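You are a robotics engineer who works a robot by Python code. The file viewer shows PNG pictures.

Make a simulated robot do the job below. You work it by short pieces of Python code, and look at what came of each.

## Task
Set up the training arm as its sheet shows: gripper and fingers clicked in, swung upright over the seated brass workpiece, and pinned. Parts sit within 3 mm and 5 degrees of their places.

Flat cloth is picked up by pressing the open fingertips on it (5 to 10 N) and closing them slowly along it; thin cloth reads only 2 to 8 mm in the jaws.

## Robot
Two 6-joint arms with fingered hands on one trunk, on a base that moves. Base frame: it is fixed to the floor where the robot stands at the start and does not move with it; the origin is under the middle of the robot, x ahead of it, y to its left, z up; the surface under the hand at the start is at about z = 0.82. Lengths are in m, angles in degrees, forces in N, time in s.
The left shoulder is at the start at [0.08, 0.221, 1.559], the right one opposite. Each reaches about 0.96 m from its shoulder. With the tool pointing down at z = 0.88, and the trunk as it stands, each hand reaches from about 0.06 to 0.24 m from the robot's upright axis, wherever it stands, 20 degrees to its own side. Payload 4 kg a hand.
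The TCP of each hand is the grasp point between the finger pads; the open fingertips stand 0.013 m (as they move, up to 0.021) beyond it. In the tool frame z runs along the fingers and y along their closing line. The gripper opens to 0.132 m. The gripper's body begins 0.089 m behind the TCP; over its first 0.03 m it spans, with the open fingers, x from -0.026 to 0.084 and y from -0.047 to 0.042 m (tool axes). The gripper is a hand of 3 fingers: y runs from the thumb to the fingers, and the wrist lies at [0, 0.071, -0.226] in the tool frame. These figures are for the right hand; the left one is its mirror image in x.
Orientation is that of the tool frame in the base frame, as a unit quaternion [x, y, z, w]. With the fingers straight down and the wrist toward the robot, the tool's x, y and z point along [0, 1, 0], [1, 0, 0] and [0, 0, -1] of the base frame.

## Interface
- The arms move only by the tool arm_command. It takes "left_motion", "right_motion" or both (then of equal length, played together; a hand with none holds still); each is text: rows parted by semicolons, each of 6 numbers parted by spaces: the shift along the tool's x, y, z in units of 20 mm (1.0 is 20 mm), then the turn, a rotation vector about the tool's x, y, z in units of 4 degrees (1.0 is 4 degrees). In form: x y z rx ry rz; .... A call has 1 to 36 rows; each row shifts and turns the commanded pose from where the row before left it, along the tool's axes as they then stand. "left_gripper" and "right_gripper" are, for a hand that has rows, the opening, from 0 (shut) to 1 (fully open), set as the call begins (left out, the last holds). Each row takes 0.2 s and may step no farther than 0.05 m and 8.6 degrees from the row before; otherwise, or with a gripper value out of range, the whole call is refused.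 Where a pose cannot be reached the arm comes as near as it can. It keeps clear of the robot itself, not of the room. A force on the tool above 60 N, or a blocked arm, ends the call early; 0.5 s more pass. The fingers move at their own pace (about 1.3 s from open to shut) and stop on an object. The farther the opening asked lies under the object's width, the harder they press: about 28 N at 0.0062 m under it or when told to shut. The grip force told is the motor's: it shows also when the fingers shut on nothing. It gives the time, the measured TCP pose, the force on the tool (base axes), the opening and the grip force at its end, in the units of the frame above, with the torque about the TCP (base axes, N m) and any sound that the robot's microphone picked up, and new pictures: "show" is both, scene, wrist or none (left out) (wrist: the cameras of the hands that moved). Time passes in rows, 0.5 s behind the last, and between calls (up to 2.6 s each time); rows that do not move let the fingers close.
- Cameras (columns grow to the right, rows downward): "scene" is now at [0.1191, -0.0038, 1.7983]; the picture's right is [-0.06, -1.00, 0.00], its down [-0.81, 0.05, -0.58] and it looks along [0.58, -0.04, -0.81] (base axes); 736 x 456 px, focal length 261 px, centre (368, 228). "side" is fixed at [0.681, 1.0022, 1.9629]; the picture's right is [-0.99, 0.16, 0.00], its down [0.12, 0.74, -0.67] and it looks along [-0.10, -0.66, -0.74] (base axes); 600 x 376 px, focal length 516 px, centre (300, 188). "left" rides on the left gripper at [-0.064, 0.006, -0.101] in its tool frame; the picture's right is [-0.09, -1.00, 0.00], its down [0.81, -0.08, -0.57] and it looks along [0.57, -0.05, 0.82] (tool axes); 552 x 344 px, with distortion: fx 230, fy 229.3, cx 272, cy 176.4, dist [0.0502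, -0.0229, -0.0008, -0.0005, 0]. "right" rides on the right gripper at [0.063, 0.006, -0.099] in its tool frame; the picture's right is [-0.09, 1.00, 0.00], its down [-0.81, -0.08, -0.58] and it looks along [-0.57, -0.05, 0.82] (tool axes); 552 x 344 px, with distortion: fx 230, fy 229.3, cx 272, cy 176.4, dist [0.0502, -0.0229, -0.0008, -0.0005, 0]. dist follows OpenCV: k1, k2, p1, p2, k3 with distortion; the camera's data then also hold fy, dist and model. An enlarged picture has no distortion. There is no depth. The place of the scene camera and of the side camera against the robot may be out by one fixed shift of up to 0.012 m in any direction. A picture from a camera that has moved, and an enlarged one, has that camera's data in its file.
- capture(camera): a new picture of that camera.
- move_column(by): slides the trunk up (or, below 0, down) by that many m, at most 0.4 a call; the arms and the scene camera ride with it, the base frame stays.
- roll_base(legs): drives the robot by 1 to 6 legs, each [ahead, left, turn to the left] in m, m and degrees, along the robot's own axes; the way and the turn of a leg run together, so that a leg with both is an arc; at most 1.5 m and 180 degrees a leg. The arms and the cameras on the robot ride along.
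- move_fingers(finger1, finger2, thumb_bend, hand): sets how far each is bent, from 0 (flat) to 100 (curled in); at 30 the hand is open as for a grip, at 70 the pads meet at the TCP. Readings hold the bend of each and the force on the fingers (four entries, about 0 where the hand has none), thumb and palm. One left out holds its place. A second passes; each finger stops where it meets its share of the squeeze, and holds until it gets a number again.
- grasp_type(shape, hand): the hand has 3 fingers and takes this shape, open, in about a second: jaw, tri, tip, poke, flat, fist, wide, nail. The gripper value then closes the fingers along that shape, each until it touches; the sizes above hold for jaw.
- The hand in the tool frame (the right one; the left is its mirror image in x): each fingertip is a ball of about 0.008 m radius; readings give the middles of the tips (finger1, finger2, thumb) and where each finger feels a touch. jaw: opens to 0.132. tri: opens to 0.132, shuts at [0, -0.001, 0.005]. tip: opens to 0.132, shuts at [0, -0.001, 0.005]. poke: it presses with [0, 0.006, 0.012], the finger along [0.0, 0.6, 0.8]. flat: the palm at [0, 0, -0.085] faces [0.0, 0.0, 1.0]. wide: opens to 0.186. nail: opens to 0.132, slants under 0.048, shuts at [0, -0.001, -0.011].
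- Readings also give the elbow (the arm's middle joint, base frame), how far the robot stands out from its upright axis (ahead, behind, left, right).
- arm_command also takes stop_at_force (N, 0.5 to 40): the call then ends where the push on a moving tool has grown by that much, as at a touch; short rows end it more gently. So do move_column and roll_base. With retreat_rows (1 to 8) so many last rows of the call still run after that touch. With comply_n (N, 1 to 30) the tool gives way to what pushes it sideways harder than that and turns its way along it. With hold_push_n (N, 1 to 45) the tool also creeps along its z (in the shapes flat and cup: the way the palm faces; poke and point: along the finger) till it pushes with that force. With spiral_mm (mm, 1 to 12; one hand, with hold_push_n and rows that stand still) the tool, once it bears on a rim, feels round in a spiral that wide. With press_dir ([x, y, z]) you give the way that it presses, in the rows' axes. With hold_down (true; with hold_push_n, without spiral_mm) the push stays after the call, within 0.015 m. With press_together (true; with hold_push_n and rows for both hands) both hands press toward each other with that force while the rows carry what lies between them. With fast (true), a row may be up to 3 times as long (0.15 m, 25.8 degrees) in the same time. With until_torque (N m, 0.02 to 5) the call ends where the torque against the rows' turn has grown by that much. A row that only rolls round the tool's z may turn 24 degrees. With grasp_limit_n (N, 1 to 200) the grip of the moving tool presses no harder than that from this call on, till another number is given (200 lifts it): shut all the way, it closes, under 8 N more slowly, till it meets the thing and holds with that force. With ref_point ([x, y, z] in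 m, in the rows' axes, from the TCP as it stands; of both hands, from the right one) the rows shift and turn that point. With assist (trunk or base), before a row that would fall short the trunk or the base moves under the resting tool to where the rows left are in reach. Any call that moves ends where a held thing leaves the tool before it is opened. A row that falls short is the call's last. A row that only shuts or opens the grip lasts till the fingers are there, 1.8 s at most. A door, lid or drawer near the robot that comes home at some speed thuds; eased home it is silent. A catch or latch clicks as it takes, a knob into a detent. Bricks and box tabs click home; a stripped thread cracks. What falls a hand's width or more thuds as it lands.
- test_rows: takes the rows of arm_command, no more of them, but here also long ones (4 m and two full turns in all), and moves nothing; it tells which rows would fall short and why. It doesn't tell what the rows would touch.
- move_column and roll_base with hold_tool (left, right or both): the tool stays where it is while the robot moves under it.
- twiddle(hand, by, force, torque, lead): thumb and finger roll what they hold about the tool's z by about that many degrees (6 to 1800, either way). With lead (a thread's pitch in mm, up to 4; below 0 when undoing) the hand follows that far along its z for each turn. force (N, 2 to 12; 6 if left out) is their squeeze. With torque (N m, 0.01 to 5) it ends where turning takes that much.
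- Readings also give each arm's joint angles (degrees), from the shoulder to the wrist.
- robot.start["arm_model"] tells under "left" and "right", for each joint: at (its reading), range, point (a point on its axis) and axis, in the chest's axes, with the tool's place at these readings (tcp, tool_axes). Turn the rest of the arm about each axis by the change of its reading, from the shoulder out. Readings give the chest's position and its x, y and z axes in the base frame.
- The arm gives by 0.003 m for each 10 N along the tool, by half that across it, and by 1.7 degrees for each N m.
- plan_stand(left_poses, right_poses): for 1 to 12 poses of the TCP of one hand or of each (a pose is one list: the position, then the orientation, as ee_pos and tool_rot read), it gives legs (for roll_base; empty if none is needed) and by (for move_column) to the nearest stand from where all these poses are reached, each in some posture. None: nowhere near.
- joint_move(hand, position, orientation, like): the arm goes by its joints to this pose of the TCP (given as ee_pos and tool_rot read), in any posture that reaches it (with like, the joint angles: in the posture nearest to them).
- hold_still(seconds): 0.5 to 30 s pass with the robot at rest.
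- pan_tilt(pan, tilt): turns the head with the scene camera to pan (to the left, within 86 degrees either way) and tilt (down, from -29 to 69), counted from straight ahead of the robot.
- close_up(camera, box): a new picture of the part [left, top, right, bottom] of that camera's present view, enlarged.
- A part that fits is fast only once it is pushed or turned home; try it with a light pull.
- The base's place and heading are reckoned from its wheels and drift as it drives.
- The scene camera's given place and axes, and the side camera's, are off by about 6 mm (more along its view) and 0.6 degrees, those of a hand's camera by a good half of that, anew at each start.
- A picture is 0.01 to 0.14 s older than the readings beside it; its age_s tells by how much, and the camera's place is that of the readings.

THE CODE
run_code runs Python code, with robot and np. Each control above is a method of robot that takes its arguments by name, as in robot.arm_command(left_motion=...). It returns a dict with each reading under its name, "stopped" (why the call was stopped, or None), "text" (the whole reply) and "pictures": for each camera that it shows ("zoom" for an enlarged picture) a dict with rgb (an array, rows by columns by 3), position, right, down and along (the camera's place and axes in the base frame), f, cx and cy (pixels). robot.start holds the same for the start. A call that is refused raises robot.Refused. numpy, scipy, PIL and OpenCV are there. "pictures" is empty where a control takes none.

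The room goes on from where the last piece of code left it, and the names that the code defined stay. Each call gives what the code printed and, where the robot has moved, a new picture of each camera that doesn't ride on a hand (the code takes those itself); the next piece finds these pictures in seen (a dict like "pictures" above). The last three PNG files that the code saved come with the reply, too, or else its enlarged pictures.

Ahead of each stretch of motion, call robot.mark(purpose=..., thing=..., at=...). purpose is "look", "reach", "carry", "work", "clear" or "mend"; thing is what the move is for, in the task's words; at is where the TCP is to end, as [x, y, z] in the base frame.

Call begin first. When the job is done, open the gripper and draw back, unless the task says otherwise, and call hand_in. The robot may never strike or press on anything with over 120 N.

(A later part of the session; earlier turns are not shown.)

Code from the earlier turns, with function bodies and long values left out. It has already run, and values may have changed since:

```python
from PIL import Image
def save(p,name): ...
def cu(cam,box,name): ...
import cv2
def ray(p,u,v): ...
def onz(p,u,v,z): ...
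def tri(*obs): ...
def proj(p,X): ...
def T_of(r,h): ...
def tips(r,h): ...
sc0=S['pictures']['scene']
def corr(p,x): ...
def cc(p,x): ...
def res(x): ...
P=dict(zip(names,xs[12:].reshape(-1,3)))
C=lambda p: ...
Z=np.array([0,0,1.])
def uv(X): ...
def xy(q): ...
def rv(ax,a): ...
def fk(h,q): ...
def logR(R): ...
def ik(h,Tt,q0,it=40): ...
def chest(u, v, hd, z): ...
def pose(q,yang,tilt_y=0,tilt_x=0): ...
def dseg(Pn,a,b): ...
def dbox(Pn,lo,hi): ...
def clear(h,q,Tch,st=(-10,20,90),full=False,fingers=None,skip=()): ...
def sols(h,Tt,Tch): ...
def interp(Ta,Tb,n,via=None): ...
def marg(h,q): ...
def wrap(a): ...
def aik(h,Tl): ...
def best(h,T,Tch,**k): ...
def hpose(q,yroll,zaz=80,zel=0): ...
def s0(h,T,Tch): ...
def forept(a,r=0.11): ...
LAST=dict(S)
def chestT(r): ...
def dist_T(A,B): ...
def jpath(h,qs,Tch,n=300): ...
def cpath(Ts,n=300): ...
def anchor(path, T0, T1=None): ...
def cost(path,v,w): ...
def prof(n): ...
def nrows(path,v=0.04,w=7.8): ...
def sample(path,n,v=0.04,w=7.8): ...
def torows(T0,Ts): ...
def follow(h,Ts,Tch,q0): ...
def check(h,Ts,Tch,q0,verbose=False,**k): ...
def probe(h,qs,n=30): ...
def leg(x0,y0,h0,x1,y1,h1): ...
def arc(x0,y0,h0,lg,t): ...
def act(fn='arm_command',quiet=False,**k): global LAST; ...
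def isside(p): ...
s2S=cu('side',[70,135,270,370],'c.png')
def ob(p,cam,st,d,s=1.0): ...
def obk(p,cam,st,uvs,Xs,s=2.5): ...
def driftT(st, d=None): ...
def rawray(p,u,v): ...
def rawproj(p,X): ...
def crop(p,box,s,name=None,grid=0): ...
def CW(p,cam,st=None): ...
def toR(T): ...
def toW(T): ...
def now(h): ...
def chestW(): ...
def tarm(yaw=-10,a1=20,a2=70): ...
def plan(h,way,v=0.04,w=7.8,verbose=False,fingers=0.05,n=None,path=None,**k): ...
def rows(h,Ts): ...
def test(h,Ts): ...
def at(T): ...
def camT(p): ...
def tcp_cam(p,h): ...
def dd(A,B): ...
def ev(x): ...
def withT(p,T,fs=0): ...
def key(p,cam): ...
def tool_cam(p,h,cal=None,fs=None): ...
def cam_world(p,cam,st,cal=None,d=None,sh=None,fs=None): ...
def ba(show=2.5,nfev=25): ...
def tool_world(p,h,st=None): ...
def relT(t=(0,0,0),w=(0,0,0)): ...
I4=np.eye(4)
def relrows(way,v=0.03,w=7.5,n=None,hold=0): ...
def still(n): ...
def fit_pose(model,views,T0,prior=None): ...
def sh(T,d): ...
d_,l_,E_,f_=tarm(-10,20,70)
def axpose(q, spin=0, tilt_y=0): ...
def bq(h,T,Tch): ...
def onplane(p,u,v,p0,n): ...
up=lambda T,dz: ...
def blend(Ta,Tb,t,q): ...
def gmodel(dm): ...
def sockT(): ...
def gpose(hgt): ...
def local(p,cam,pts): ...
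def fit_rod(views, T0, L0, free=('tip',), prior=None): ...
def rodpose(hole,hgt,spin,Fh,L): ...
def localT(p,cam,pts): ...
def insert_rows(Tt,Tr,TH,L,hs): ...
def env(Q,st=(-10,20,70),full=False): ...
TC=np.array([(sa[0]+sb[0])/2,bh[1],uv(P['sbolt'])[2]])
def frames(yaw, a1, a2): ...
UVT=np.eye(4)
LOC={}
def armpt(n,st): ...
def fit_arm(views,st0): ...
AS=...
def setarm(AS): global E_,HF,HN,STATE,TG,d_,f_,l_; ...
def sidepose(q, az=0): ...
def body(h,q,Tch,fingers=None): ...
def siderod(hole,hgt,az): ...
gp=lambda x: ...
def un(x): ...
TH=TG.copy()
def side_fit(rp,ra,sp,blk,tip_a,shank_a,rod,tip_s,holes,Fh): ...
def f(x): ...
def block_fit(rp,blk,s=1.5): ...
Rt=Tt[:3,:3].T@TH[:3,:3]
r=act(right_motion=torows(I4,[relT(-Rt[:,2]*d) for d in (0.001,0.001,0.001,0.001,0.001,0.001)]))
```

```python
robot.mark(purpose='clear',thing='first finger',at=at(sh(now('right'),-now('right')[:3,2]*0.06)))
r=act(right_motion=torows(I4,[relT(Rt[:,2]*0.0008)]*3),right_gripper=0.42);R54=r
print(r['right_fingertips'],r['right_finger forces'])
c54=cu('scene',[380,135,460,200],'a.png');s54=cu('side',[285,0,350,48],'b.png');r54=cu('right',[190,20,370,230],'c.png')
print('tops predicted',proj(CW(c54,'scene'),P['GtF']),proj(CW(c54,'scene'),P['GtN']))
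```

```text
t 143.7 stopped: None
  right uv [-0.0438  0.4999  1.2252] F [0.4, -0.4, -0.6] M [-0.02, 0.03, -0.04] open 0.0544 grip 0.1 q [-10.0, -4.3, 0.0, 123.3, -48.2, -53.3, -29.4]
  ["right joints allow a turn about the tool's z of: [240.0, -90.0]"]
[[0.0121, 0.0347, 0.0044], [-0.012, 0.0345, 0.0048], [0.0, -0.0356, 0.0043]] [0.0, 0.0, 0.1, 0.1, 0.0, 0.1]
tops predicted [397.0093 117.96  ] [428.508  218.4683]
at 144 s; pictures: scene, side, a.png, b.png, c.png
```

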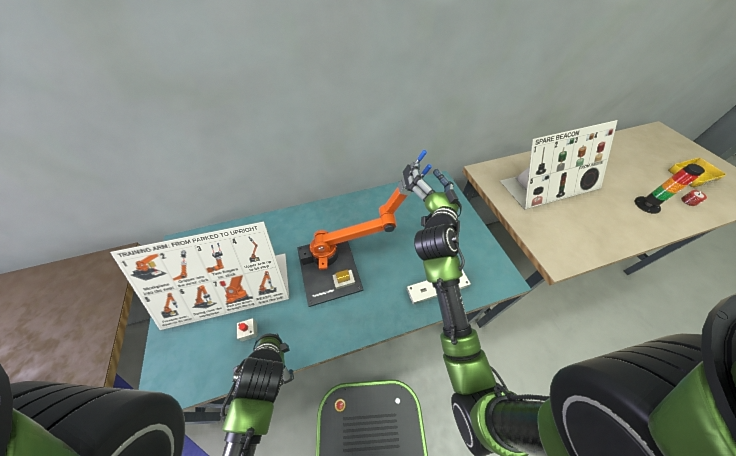

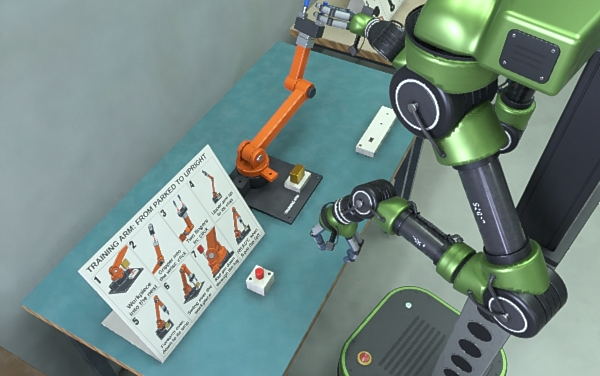

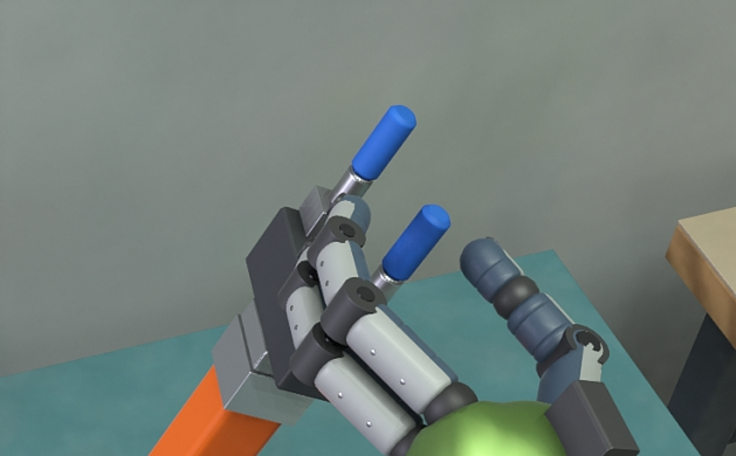

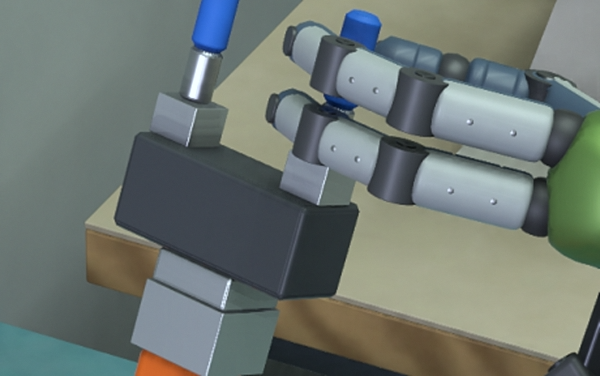

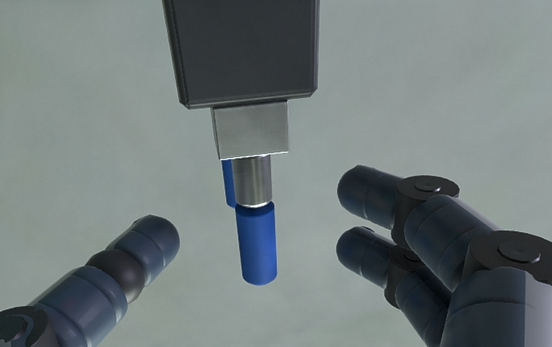

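```python
cs=cu('scene',[150,228,295,330],'d.png');csw=CW(cs,'scene')
TLs=tri((CW(s2S,'side'),124,217),(CW(sc0,'scene',0),263,153))[0];TRs=xy([-0.5095,0.5805,1.0857]);BRs=xy([-0.519,0.4328,0.8228]);print(uv(TLs))
ex=(TRs-TLs);ex/=np.linalg.norm(ex);ey=BRs-TRs;ey-=ex*(ey@ex);Hh=np.linalg.norm(ey);ey/=Hh;Wd=np.linalg.norm(TRs-TLs);print(Wd,Hh)
def rect(p,cam,x0,y0,x1,y1,s=3000):
    xs_,ys_=np.meshgrid(np.arange(x0,x1,1/s),np.arange(y0,y1,1/s));X=TLs+xs_[...,None]*ex+ys_[...,None]*ey-cam['position']
    zz=X@cam['along'];return cv2.remap(p['rgb'],(cam['cx']+cam['f']*(X@cam['right'])/zz).astype('f4'),(cam['cy']+cam['f']*(X@cam['down'])/zz).astype('f4'),cv2.INTER_CUBIC)
cs1=cu('scene',[225,262,300,312],'d.png');cs2=cu('scene',[140,280,230,332],'d.png');cs3=cu('scene',[225,230,290,280],'d.png')
im=np.concatenate([rect(cs3,CW(cs3,'scene'),Wd*.74,0.03,Wd*.74+.11,0.17),rect(cs2,CW(cs2,'scene'),0.0,0.16,.11,0.30),rect(cs1,CW(cs1,'scene'),Wd*.74,0.16,Wd*.74+.11,0.30)][0:3],1) if True else None
Image.fromarray(im).save('a.png')
import os;os.remove('d.png')
```

```text
[-0.9314  0.6024  1.0881]
0.4224443943489531 0.3016982684727911
Traceback (most recent call last):
  File "code124", line 9, in <module>
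    im=np.concatenate([rect(cs3,CW(cs3,'scene'),Wd*.74,0.03,Wd*.74+.11,0.17),rect(cs2,CW(cs2,'scene'),0.0,0.16,.11,0.30),rect(cs1,CW(cs1,'scene'),Wd*.74,0.16,Wd*.74+.11,0.30)][0:3],1) if True else None
       ~~~~~~~~~~~~~~^^^^^^^^^^^^^^^^^^^^^^^^^^^^^^^^^^^^^^^^^^^^^^^^^^^^^^^^^^^^^^^^^^^^^^^^^^^^^^^^^^^^^^^^^^^^^^^^^^^^^^^^^^^^^^^^^^^^^^^^^^^^^^^^^^^^^^^^^^^^^^^^^^^^^^^^^^^^^^^^^^
ValueError: all the input array dimensions except for the concatenation axis must match exactly, but along dimension 0, the array at index 0 has size 421 and the array at index 1 has size 420
at 144 s; pictures: d.png
```

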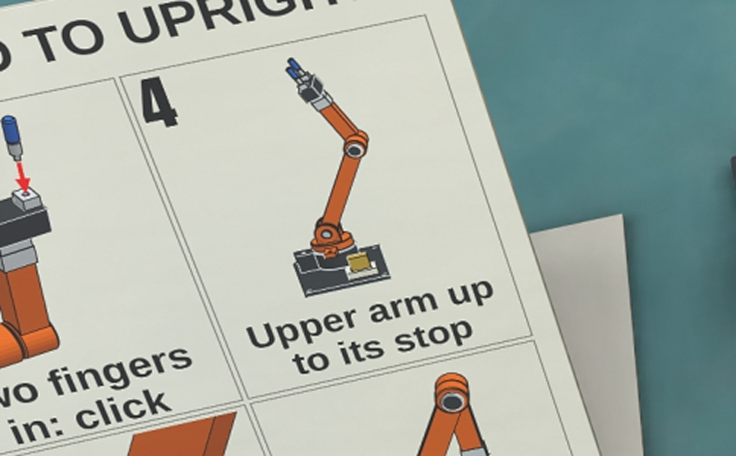

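```python
ims=[rect(cs3,CW(cs3,'scene'),Wd*.74,0.03,Wd*.74+.11,0.17),rect(cs2,CW(cs2,'scene'),0.0,0.16,.11,0.30),rect(cs1,CW(cs1,'scene'),Wd*.74,0.16,Wd*.74+.11,0.30)]
Image.fromarray(np.concatenate([i[:420,:330] for i in ims],1)).save('a.png')
```

```text
at 144 s; pictures: a.png
```

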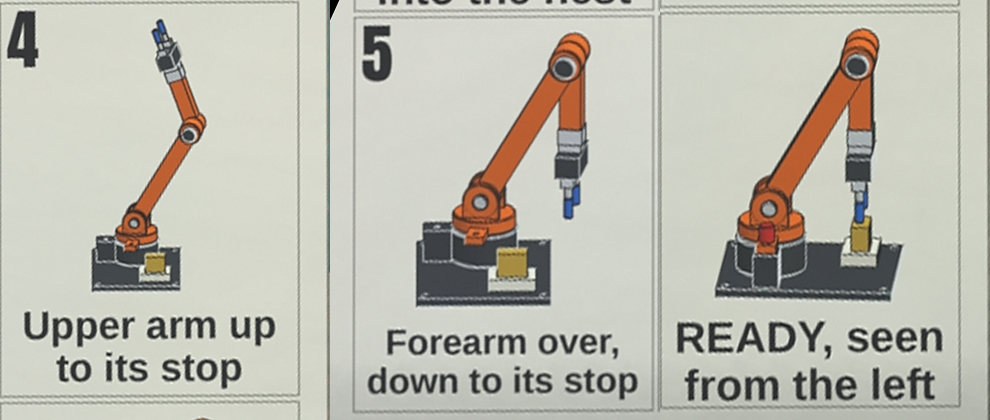

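```python
def linkpose(a1,r=0.165,lat=0.0,roll=None,yaw=None):
    yaw=AS[0] if yaw is None else yaw;d,l,_,_=tarm(yaw,a1,0)
    return hpose(TC+r*(d*np.cos(np.radians(a1))+Z*np.sin(np.radians(a1)))+lat*l,a1+90 if roll is None else roll,zaz=yaw+90)
T0=now('right');Tp=linkpose(AS[1],lat=-0.045)
way=[sh(T0,-T0[:3,2]*0.03),sh(T0,-T0[:3,2]*0.06),blend(T0,Tp,0.4,[-0.11,0.42,1.15]),blend(T0,Tp,0.9,uv(Tp[:3,3])-0.03*l_+[0.01,0,0.02]),Tp]
Ts=plan('right',way,verbose=True,fingers=0.055);test('right',Ts)
for a1 in (20,30,40,50,60,63):
    T=linkpose(a1,lat=-0.005);q=s0('right',T,chestW());print(a1,bq('right',T,chestW()),clear('right',q,chestW(),fingers=0.026,st=(AS[0],a1,a1+46.5),full=True,skip=('upper',)))
```

```text
[-0.0374  0.4814  1.2241] [-10.  -6. 125. -48. -53. -29.] 22 (0.018, 'fin', 'fingN')
[-0.0377  0.4497  1.2223] [-10. -11. 129. -48. -53. -29.] 18 (0.038, 'fin', 'fingN')
[-0.0608  0.4273  1.2079] [-15. -15. 131. -52. -56. -22.] 16 (0.056, 'fin', 'grip')
[-0.0847  0.422   1.1818] [-20. -17. 129. -53. -61. -11.] 18 (0.052, 'fin', 'grip')
[-0.1075  0.4201  1.1532] [-25. -17. 126. -53. -64.  -1.] 21 (0.063, 'fin', 'grip')
[-0.1324  0.4204  1.1222] [-30. -17. 122. -54. -67.   9.] 25 (0.079, 'fin', 'hub')
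[-0.1571  0.4233  1.0912] [-35. -15. 116. -54. -68.  18.] 31 (0.054, 'fin', 'hub')
[-0.1811  0.4298  1.0601] [-38. -13. 110. -53. -69.  27.] 37 (0.042, 'fin', 'hub')
[-0.2031  0.4416  1.0292] [-41. -10. 103. -52. -68.  35.] 44 (0.047, 'fin', 'hub')
[-0.2171  0.4577  1.0059] [-41.  -7.  97. -50. -65.  40.] 50 (0.04, 'fin', 'upper')
[-0.2185  0.4742  0.995 ] [-40.  -4.  93. -48. -63.  42.] 52 (0.03, 'fin', 'upper')
[-0.2184  0.4829  0.9902] [-39.  -3.  91. -48. -61.  42.] 54 (0.025, 'fin', 'upper')
right 12 rows; joint margin 16.0 clear (0.018, 'fin', 'fingN')
every row is in reach
20 (57, [-36, 2, 86, -46, -58, 40]) (0.04, 'fin', 'hub')
30 (49, [-38, 4, 87, -52, -66, 34]) (0.04, 'fin', 'hub')
40 (42, [-41, 6, 87, -58, -73, 28]) (0.04, 'fin', 'hub')
50 (36, [-44, 9, 85, -64, -79, 23]) (0.04, 'fin', 'hub')
60 (31, [-47, 12, 82, -70, -84, 17]) (0.04, 'fin', 'hub')
63 (30, [-48, 14, 81, -72, -85, 15]) (0.04, 'fin', 'hub')
at 144 s; pictures: scene, side
```

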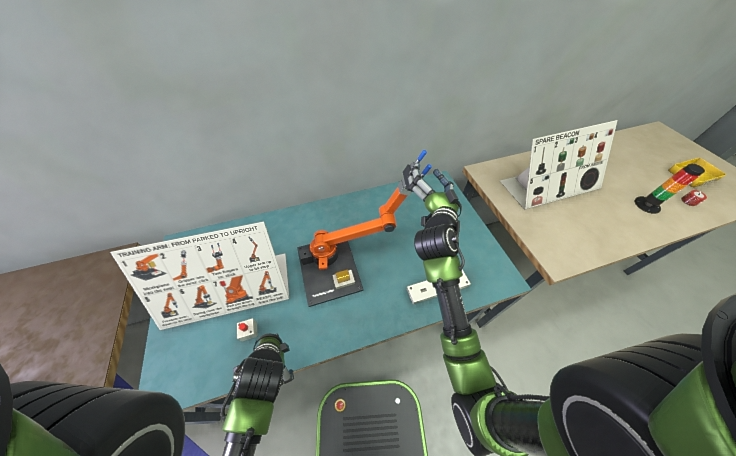

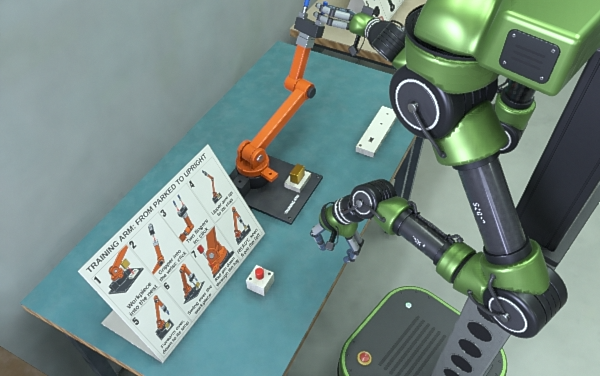

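```python
import inspect
print(len(Ts))
for T in Ts: print(np.round(T[:3,3],4))
print(np.round(now('right'),4))
```

```text
12
[ 0.4097 -0.2555  1.2241]
[ 0.3843 -0.2365  1.2223]
[ 0.3801 -0.2046  1.2079]
[ 0.3899 -0.1822  1.1818]
[ 0.4019 -0.1628  1.1532]
[ 0.4169 -0.1429  1.1222]
[ 0.434  -0.1248  1.0912]
[ 0.4534 -0.1093  1.0601]
[ 0.476  -0.0985  1.0292]
[ 0.4972 -0.0969  1.0059]
[ 0.5113 -0.1055  0.995 ]
[ 0.5183 -0.1107  0.9902]
[[ 0.2817  0.5822  0.7627  0.4218]
 [ 0.2363  0.7283 -0.6432 -0.2658]
 [-0.9299  0.3614  0.0676  1.2252]
 [ 0.      0.      0.      1.    ]]
at 144 s; pictures: none, as the robot has not moved
```

```python
ps=robot.capture(camera='scene')['pictures']['scene'];crop(ps,(0,0,736,456),2,'a.png')
pd_=robot.capture(camera='side')['pictures']['side'];crop(pd_,(0,0,600,376),2,'b.png')
c=CW(ps,'scene')
for q in [(-0.93,0.433,0.83),(-0.51,0.433,0.83),(-0.509,0.581,1.086),(-0.93,0.581,1.086)]: print(proj(c,xy(q)))
```

```text
[161.887  334.7524]
[291.2209 297.3488]
[264.4412 221.7656]
[109.6936 258.3767]
at 144 s; pictures: a.png, b.png
```

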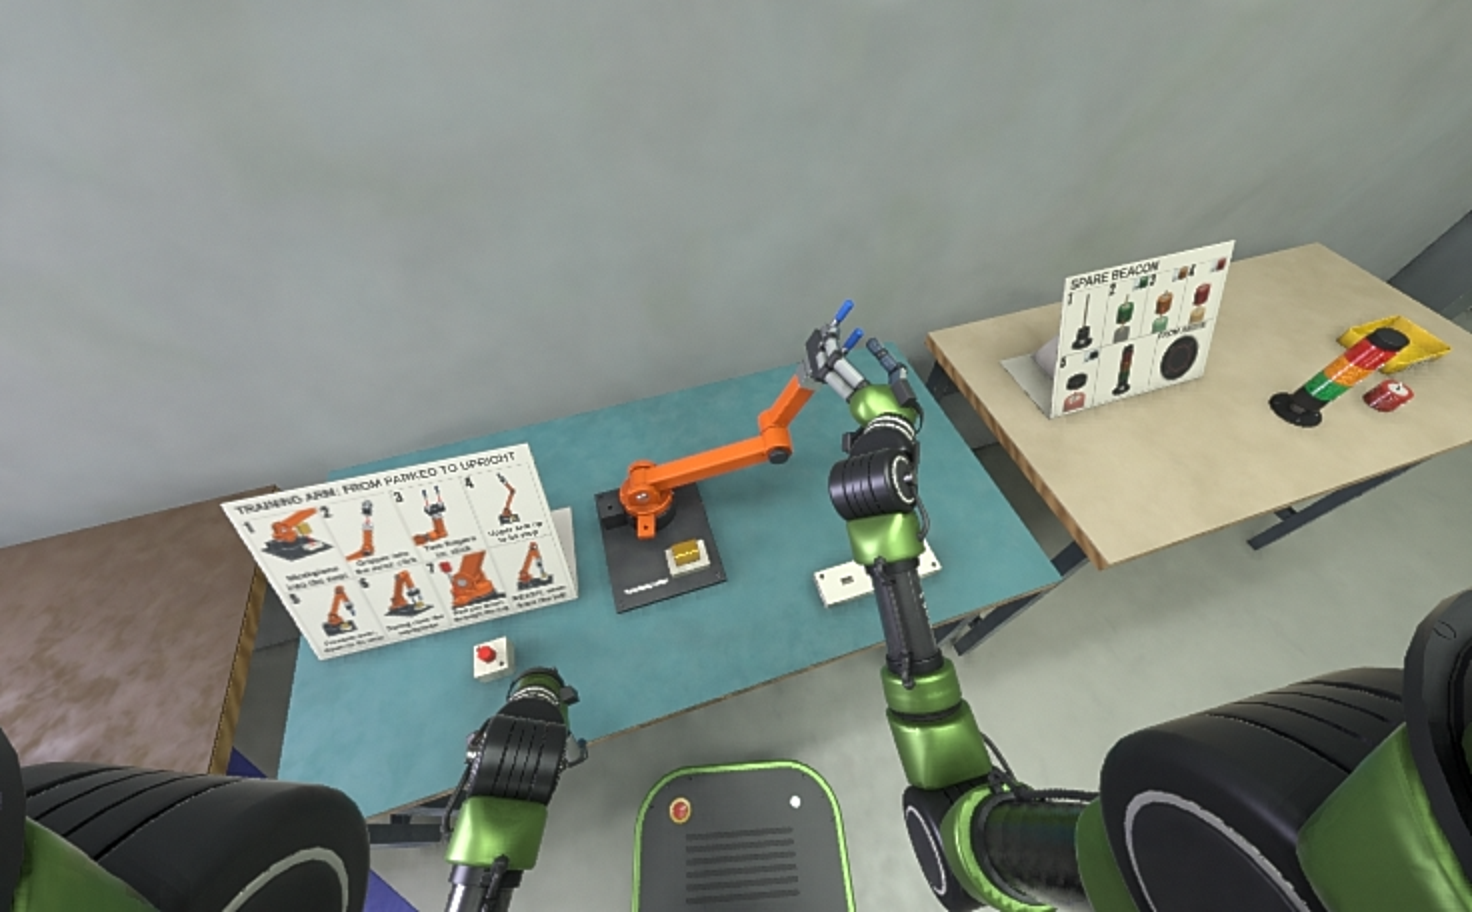

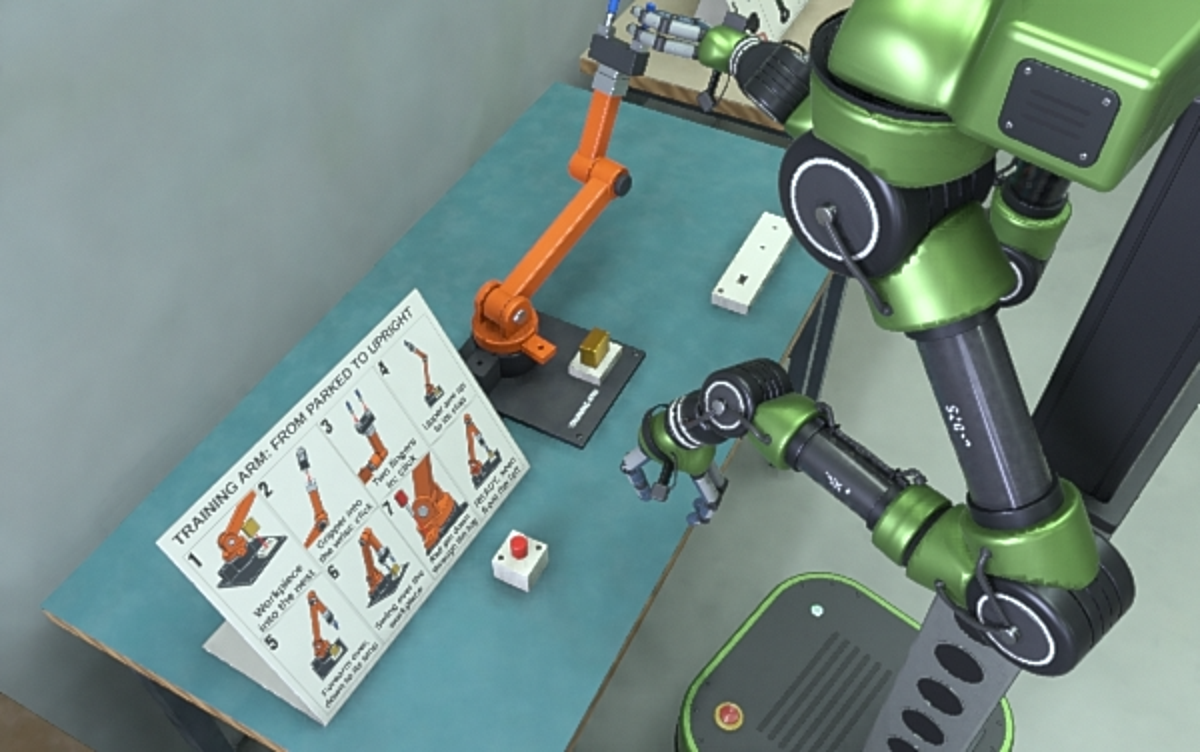

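```python
a=cu('scene',[225,222,290,280],'a.png');b=cu('scene',[150,270,290,335],'b.png');c_=cu('side',[140,150,270,345],'c.png')
```

```text
at 144 s; pictures: a.png, b.png, c.png
```

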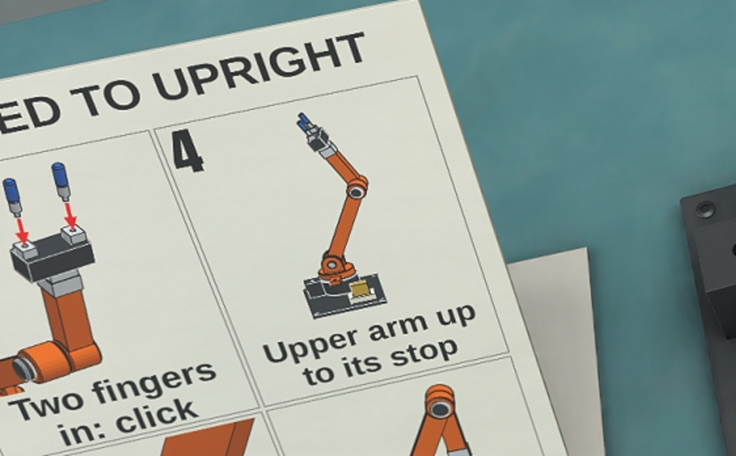

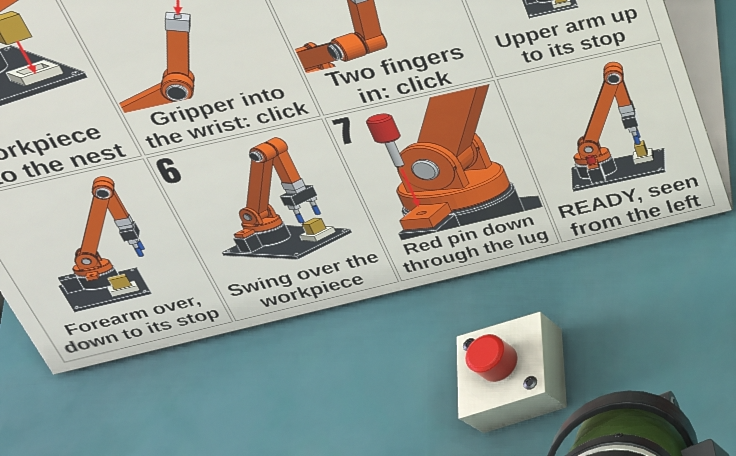

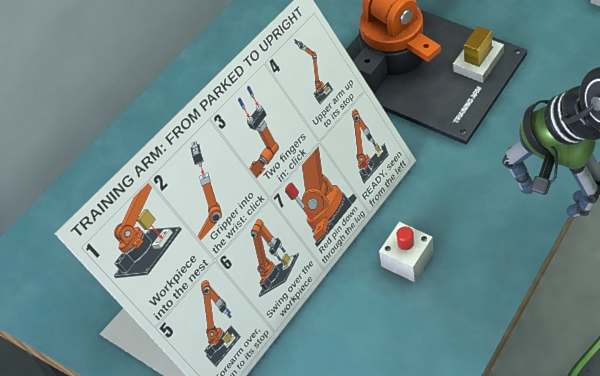

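```python
robot.mark(purpose='reach',thing='upper arm',at=at(linkpose(AS[1],lat=-0.005)))
r=act(right_motion=rows('right',Ts),show='wrist')
pr=r['pictures']['right'];crop(pr,(0,0,552,344),2,'a.png')
print(dd(linkpose(AS[1],lat=-0.045),now('right')))
z1=cu('scene',[290,140,470,300],'b.png');z2=cu('side',[220,0,400,220],'c.png')
```

```text
t 146.7 stopped: None
  right uv [-0.2236  0.4826  0.9907] F [0.2, -0.2, 0.4] M [-0.04, 0.02, -0.01] open 0.0545 grip 0.3 q [-39.2, -3.7, 0.0, 92.2, -48.1, -61.4, 42.4]
  ["right joints allow a turn about the tool's z of: [70.0, -170.0]"]
(array([-1.6, -0. ,  1.5]), array([-0.15, -0.17, -0.27]))
at 147 s; pictures: scene, side, a.png, b.png, c.png
```

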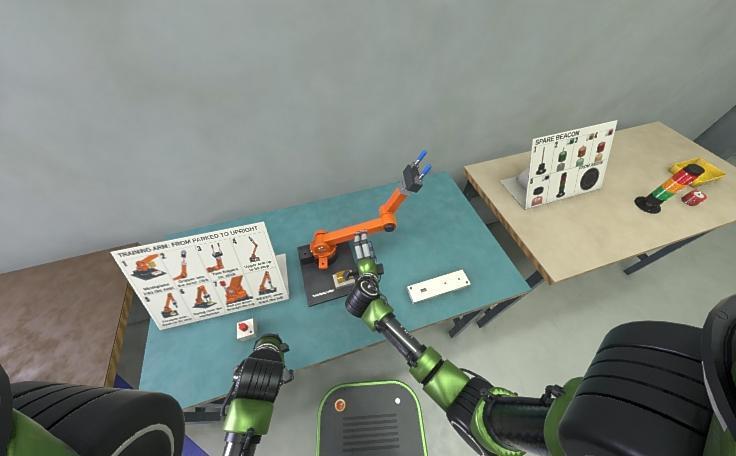

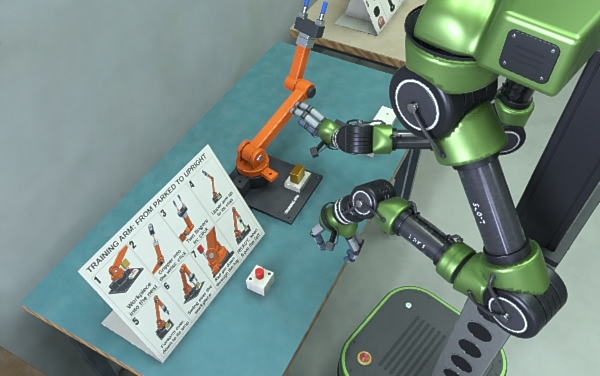

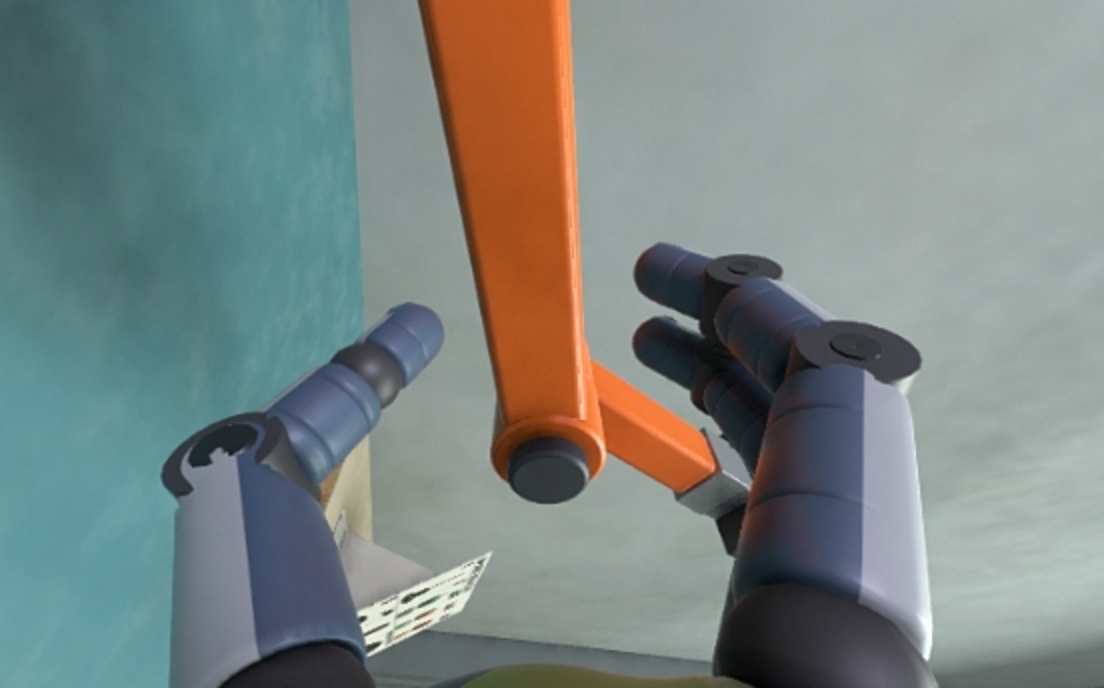

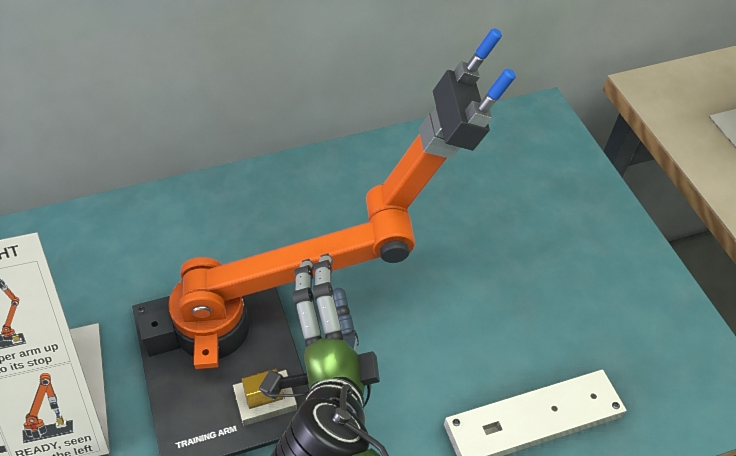

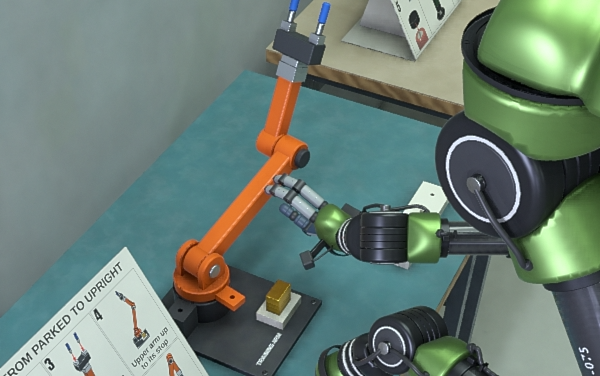

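```python
from PIL import ImageDraw
def overlay(p,c,segs,s,name,box=None):
    box=box or (0,0,p['rgb'].shape[1],p['rgb'].shape[0]);im=crop(p,box,s);dr=ImageDraw.Draw(im)
    for pts,col in segs:
        px=[tuple((proj(c,X)-box[:2]+0.5)*s) for X in pts]
        if len(px)==1: x,y=px[0];dr.ellipse([x-3,y-3,x+3,y+3],outline=col)
        else: dr.line(px,fill=col,width=1)
    im.save(name)
zr=cu('right',[150,0,400,300],'z.png')
c=CW(zr,'right')
T2=UVT@frames(*AS)[1]
segs=[]
for hy,hz in [(-0.013,0.015),(-0.013,-0.015),(0.013,0.015)]:
    segs.append(([(T2@[x,hy,hz,1])[:3] for x in np.linspace(0.1,0.23,10)],'lime'))
segs.append(([armpt('ecap',AS)],'red'))
overlay(zr,c,segs,2,'z.png')
print(zr['rgb'].shape)
```

```text
(347, 552, 3)
at 147 s; pictures: z.png
```

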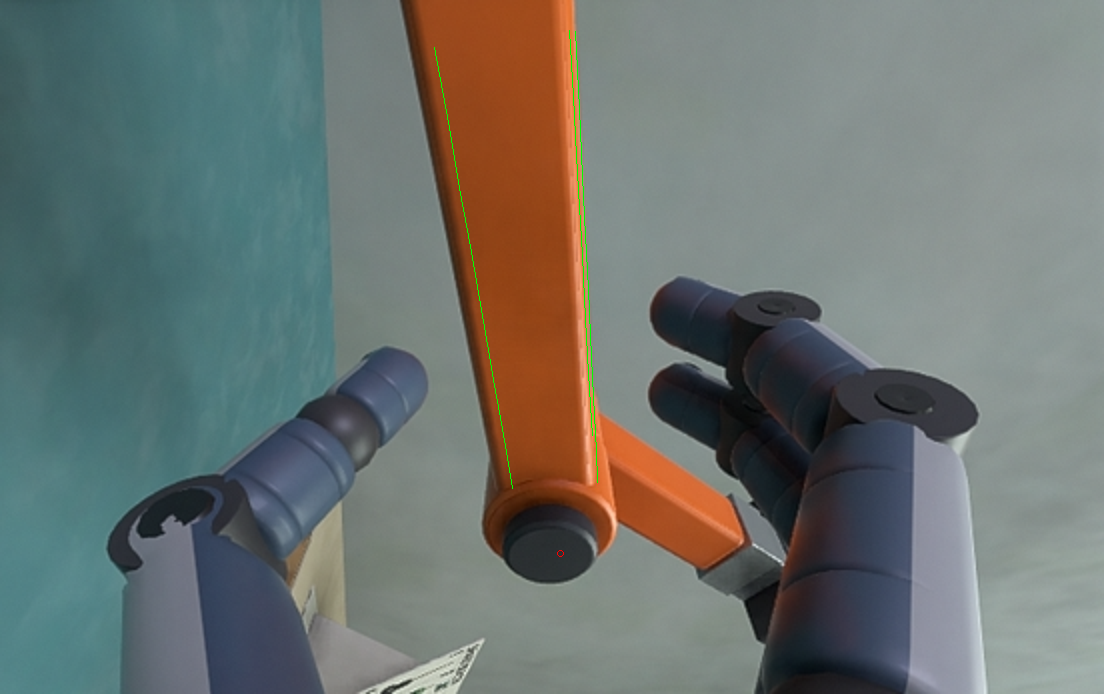

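```python
def LP(a1,lat=-0.005): return linkpose(a1,lat=lat)@relT((0,-0.002,0))
Ts=plan('right',[LP(AS[1])],v=0.02,skip=('upper',))
r=act(right_motion=rows('right',Ts),right_gripper=0.45)
print(dd(LP(AS[1]),now('right')))
r=act(right_motion=still(3),right_gripper=0.0,grasp_limit_n=25,show='wrist')
crop(r['pictures']['right'],(0,0,552,344),2,'a.png')
print(dd(LP(AS[1]),now('right')));print(r['text'])
```

```text
right 2 rows; joint margin 55.3 clear (0.043, 'fin', 'hub')
t 147.7 stopped: None
  right uv [-0.2177  0.5202  0.9886] F [0.4, 0.1, -0.1] M [0.0, 0.03, -0.02] open 0.0592 grip 0.0 q [-35.7, 1.2, 0.0, 86.8, -46.4, -58.5, 40.1]
  ["right joints allow a turn about the tool's z of: [70.0, -170.0]"]
(array([ 0.8,  0.6, -0.5]), array([0.15, 0.04, 0.21]))
t 149.8 stopped: None
  right uv [-0.2173  0.522   0.9879] F [0.5, 0.0, 1.3] M [-0.01, -0.01, 0.01] open 0.0318 grip 25.3 q [-35.7, 1.3, 0.0, 86.6, -46.6, -58.3, 40.2]
  ["right joints allow a turn about the tool's z of: [70.0, -170.0]"]
(array([ 1.1, -0. ,  1.3]), array([ 0.08, -0.  ,  0.2 ]))
time: 149.8
left_ee_pos: [0.4858, 0.3145, 0.9173]
left_tool_rot: [-0.5, 0.866, 0.001, 0.0]
left_contact_force: [0.3, 0.3, -0.5]
left_mean force: [-0.16, 0.02, 0.03]
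left_ft_torque: [0.03, -0.01, 0.04]
left_opening: 0.0478
left_finger_force: 0.2
left_shape: jaw
left_bend: [56.0, 56.0, 56.0]
left_finger forces: [0.0, 0.0, 0.0, 0.0, 0.0, 0.1]
left_fingertips: [[-0.0115, 0.0327, 0.0057], [0.012, 0.0316, 0.005], [0.0006, -0.0328, 0.0041]]
left_joint angles: [-8.0, -46.6, 0.0, 134.4, -21.4, -53.0, -145.7]
left_elbow: [0.2364, 0.6331, 1.1956]
right_ee_pos: [0.5491, -0.1348, 0.9879]
right_tool_rot: [0.607, 0.364, 0.134, 0.694]
right_contact_force: [0.5, 0.0, 1.3]
right_mean force: [0.11, -0.18, 0.07]
right_ft_torque: [-0.01, -0.01, 0.01]
right_opening: 0.0318
right_finger_force: 25.3
right_shape: jaw
right_bend: [62.0, 62.0, 59.0]
right_finger forces: [12.0, 12.0, 0.0, 0.1, 24.6, 0.0]
right_fingertips: [[0.0119, 0.0224, 0.0043], [-0.0121, 0.0222, 0.005], [-0.0001, -0.0246, 0.003]]
right_touch: [[0.0116, 0.016, 0.0051], [-0.012, 0.0161, 0.0053], [-0.0006, -0.0196, 0.0029]]
right_joint angles: [-35.7, 1.3, 0.0, 86.6, -46.6, -58.3, 40.2]
right_elbow: [0.0811, 0.1302, 1.1046]
right joints allow a turn about the tool's z of: [70.0, -170.0]
trunk travel left (down, up): [-0.732, 0.108]
robot x, y, heading: [0.153, 0.3427, -48.6]
stands out: [0.637, 0.29, 0.317, 0.32]
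chest position: [0.1544, 0.3427, 1.4789]
chest axes: [[0.6567, -0.7542, -0.0007], [0.7542, 0.6567, -0.0006], [0.0009, -0.0001, 1.0]]
head pan, tilt: [-3.7, 54.1]
at 150 s; pictures: scene, side, a.png
```

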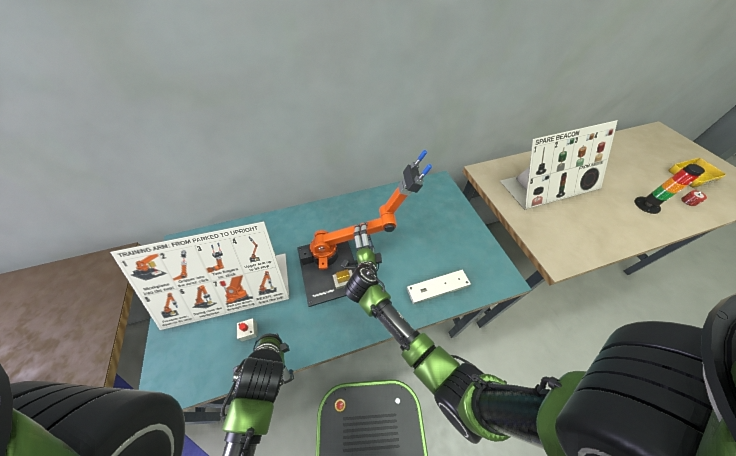

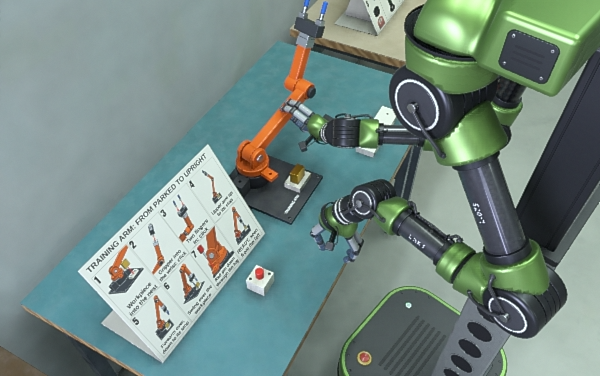

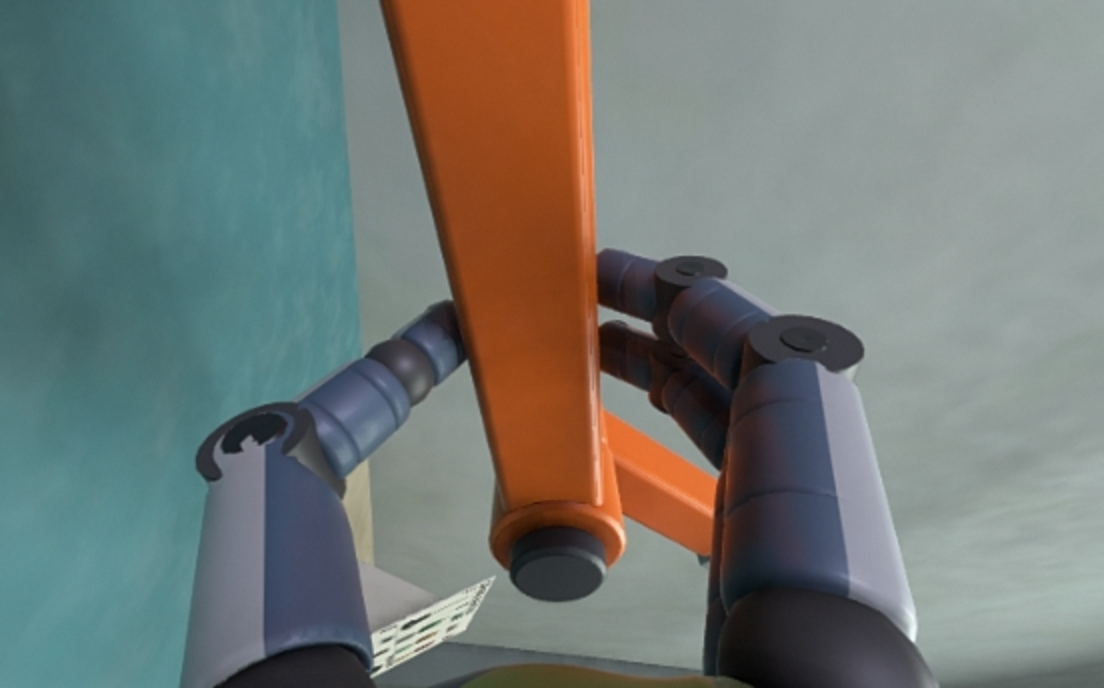

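```python
robot.mark(purpose='work',thing='upper arm',at=at(LP(60)))
T0=LP(AS[1]);path=[LP(a) for a in np.linspace(AS[1],52,100)]
Ts=sample(path,12,0.04,7.8)
check('right',Ts,chestW(),LAST['right_joint angles'],fingers=0.035,st=(AS[0],52,98),full=True,skip=('upper',))
r=act(right_motion=torows(T0,Ts),stop_at_force=25,show='wrist')
crop(r['pictures']['right'],(0,0,552,344),2,'a.png')
def inarm(h='right',yaw=None):
    d,l,_,_=tarm(AS[0] if yaw is None else yaw,0,0);X=uv(now(h)[:3,3])-TC
    return round(np.degrees(np.arctan2(X[2],X@d)),2),round(np.hypot(X[2],X@d),4),round(X@l,4)
print(inarm(),dd(LP(52),now('right')),'Ftool',np.round(T_of(LAST,'right')[:3,:3].T@np.array(LAST['right_contact_force']),1),LAST['right_finger forces'],LAST['right_fingertips'])
```

```text
right 12 rows; joint margin 34.9 clear (0.035, 'fin', 'hub')
t 151.8 stopped: stopped in row 5 (right hand): the force on the tool changed by as much as was asked; the commanded pose now lies on the row's line, as far along as the tool got
  right uv [-0.227   0.5238  1.009 ] F [1.2, 1.0, -8.7] M [-0.01, 0.07, -0.03] open 0.0328 grip 25.1 q [-38.1, 2.7, 0.0, 88.5, -49.7, -66.3, 34.9]
  ["right joints allow a turn about the tool's z of: [90.0, -170.0]", "stopped in row 5 (right hand): the force on the tool changed by as much as was asked; the commanded pose now lies on the row's line, as far along as the tool got"]
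(np.float64(27.66), np.float64(0.1634), np.float64(-0.0039)) (array([ 16.1, -65.3,   1.1]), array([ 1.22,  0.51, 24.28])) Ftool [ 5.4 -7.   0.2] [9.7, 9.9, 0.0, 0.1, 27.3, 0.1] [[0.0117, 0.0168, 0.0039], [-0.012, 0.0161, 0.0043], [-0.0003, -0.0295, 0.0041]]
at 152 s; pictures: scene, side, a.png
```

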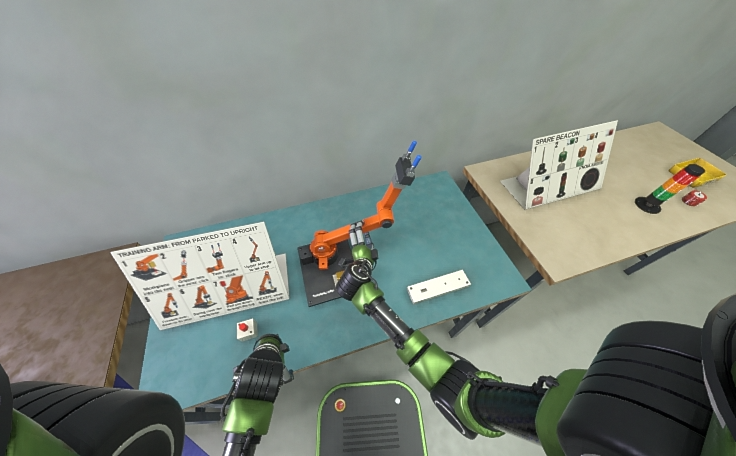

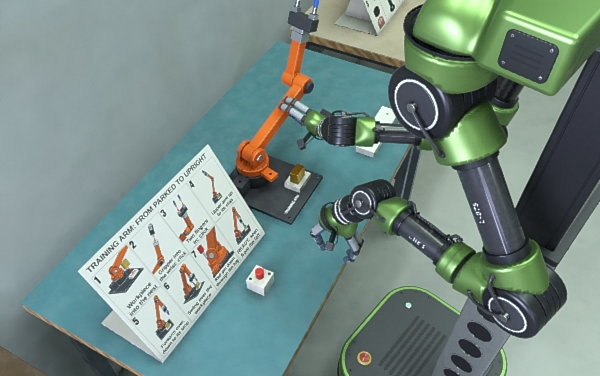

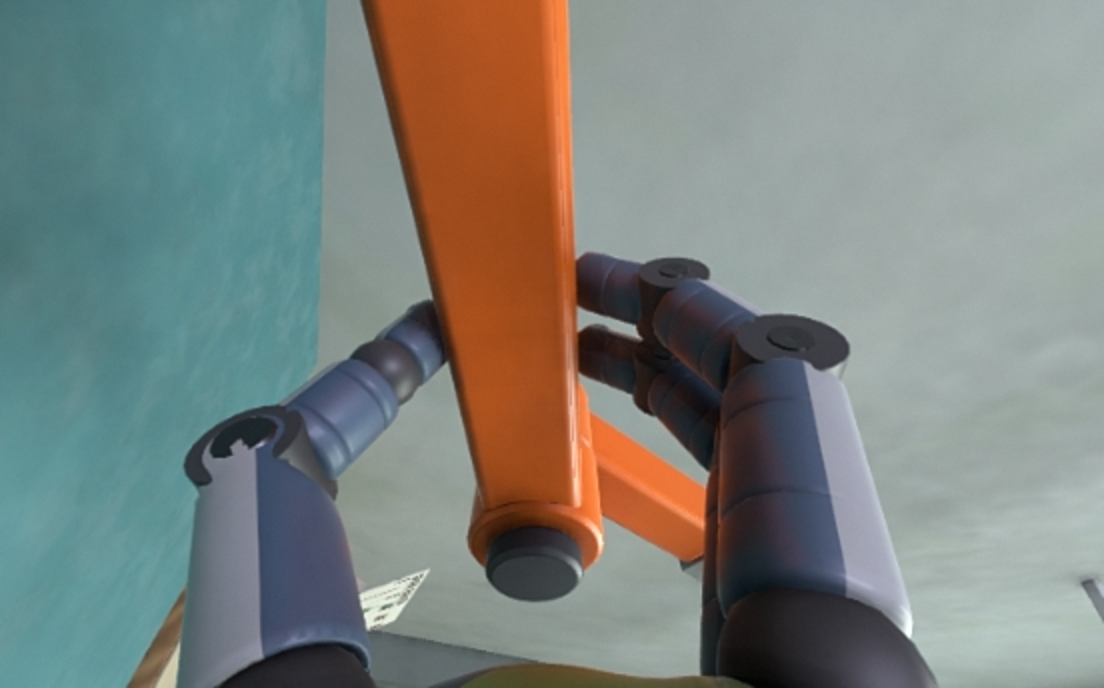

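```python
z1=cu('scene',[290,130,470,300],'b.png');z2=cu('side',[220,0,400,220],'c.png')
def armsegs(st):
    F=[UVT@T for T in frames(*st)]
    s=[([armpt(n,st)],'lime') for n in ['lughole','sbolt','ecap','k1','k2','k3','k4','g_b1','g_b2','g_b3','g_b4','tF','tN']]
    return s
st=(AS[0],26,AS[2]+5.8)
overlay(z1,CW(z1,'scene'),armsegs(st),2,'b.png');overlay(z2,CW(z2,'side'),armsegs(st),2,'c.png')
print(LOC)
```

```text
{'lughole': (0, array([ 0.0001, -0.07  , -0.0378])), 'sbolt': (0, array([ 0.    , -0.0343,  0.    ])), 'ecap': (1, array([ 0.2504, -0.0262, -0.0002])), 'k1': (2, array([0.1387, 0.0605, 0.0177])), 'k2': (2, array([ 0.1388,  0.0606, -0.0176])), 'k3': (2, array([ 0.1387,  0.0254, -0.0176])), 'k4': (2, array([0.1387, 0.0254, 0.0176])), 'g_n1': (2, array([0.1984, 0.0816, 0.0099])), 'g_n2': (2, array([ 0.1984,  0.0816, -0.0099])), 'g_n3': (2, array([ 0.1984,  0.0644, -0.0099])), 'g_n4': (2, array([0.1984, 0.0644, 0.0099])), 'g_nh': (2, array([0.1984, 0.073 , 0.    ])), 'g_nb1': (2, array([0.1846, 0.0816, 0.0099])), 'g_nb2': (2, array([ 0.1846,  0.0816, -0.0099])), 'g_f1': (2, array([0.1984, 0.0216, 0.0099])), 'g_f2': (2, array([ 0.1984,  0.0216, -0.0099])), 'g_f3': (2, array([ 0.1984,  0.0044, -0.0099])), 'g_f4': (2, array([0.1984, 0.0044, 0.0099])), 'g_fh': (2, array([0.1984, 0.013 , 0.    ])), 'g_fb1': (2, array([0.1846, 0.0216, 0.0099])), 'g_fb2': (2, array([ 0.1846,  0.0216, -0.0099])), 'g_b1': (2, array([0.1519, 0.0819, 0.0174])), 'g_b2': (2, array([0.1519, 0.0041, 0.0174])), 'g_b3': (2, array([ 0.1519,  0.0041, -0.0174])), 'g_b4': (2, array([ 0.1519,  0.0819, -0.0174])), 'g_t1': (2, array([0.1846, 0.0819, 0.0174])), 'g_t2': (2, array([0.1846, 0.0041, 0.0174])), 'g_t3': (2, array([ 0.1846,  0.0041, -0.0174])), 'g_c1': (2, array([0.1399, 0.0596, 0.0164])),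 'g_c2': (2, array([0.1399, 0.0264, 0.0164])), 'g_c3': (2, array([ 0.1399,  0.0264, -0.0164])), 'g_g1': (2, array([0.1258, 0.0521, 0.0046])), 'g_g2': (2, array([0.1258, 0.0339, 0.0046])), 'g_g3': (2, array([ 0.1258,  0.0339, -0.0046])), 'tF': (2, array([0.2469, 0.073 , 0.    ])), 'tN': (2, array([0.2469, 0.013 , 0.    ]))}
at 152 s; pictures: b.png, c.png
```

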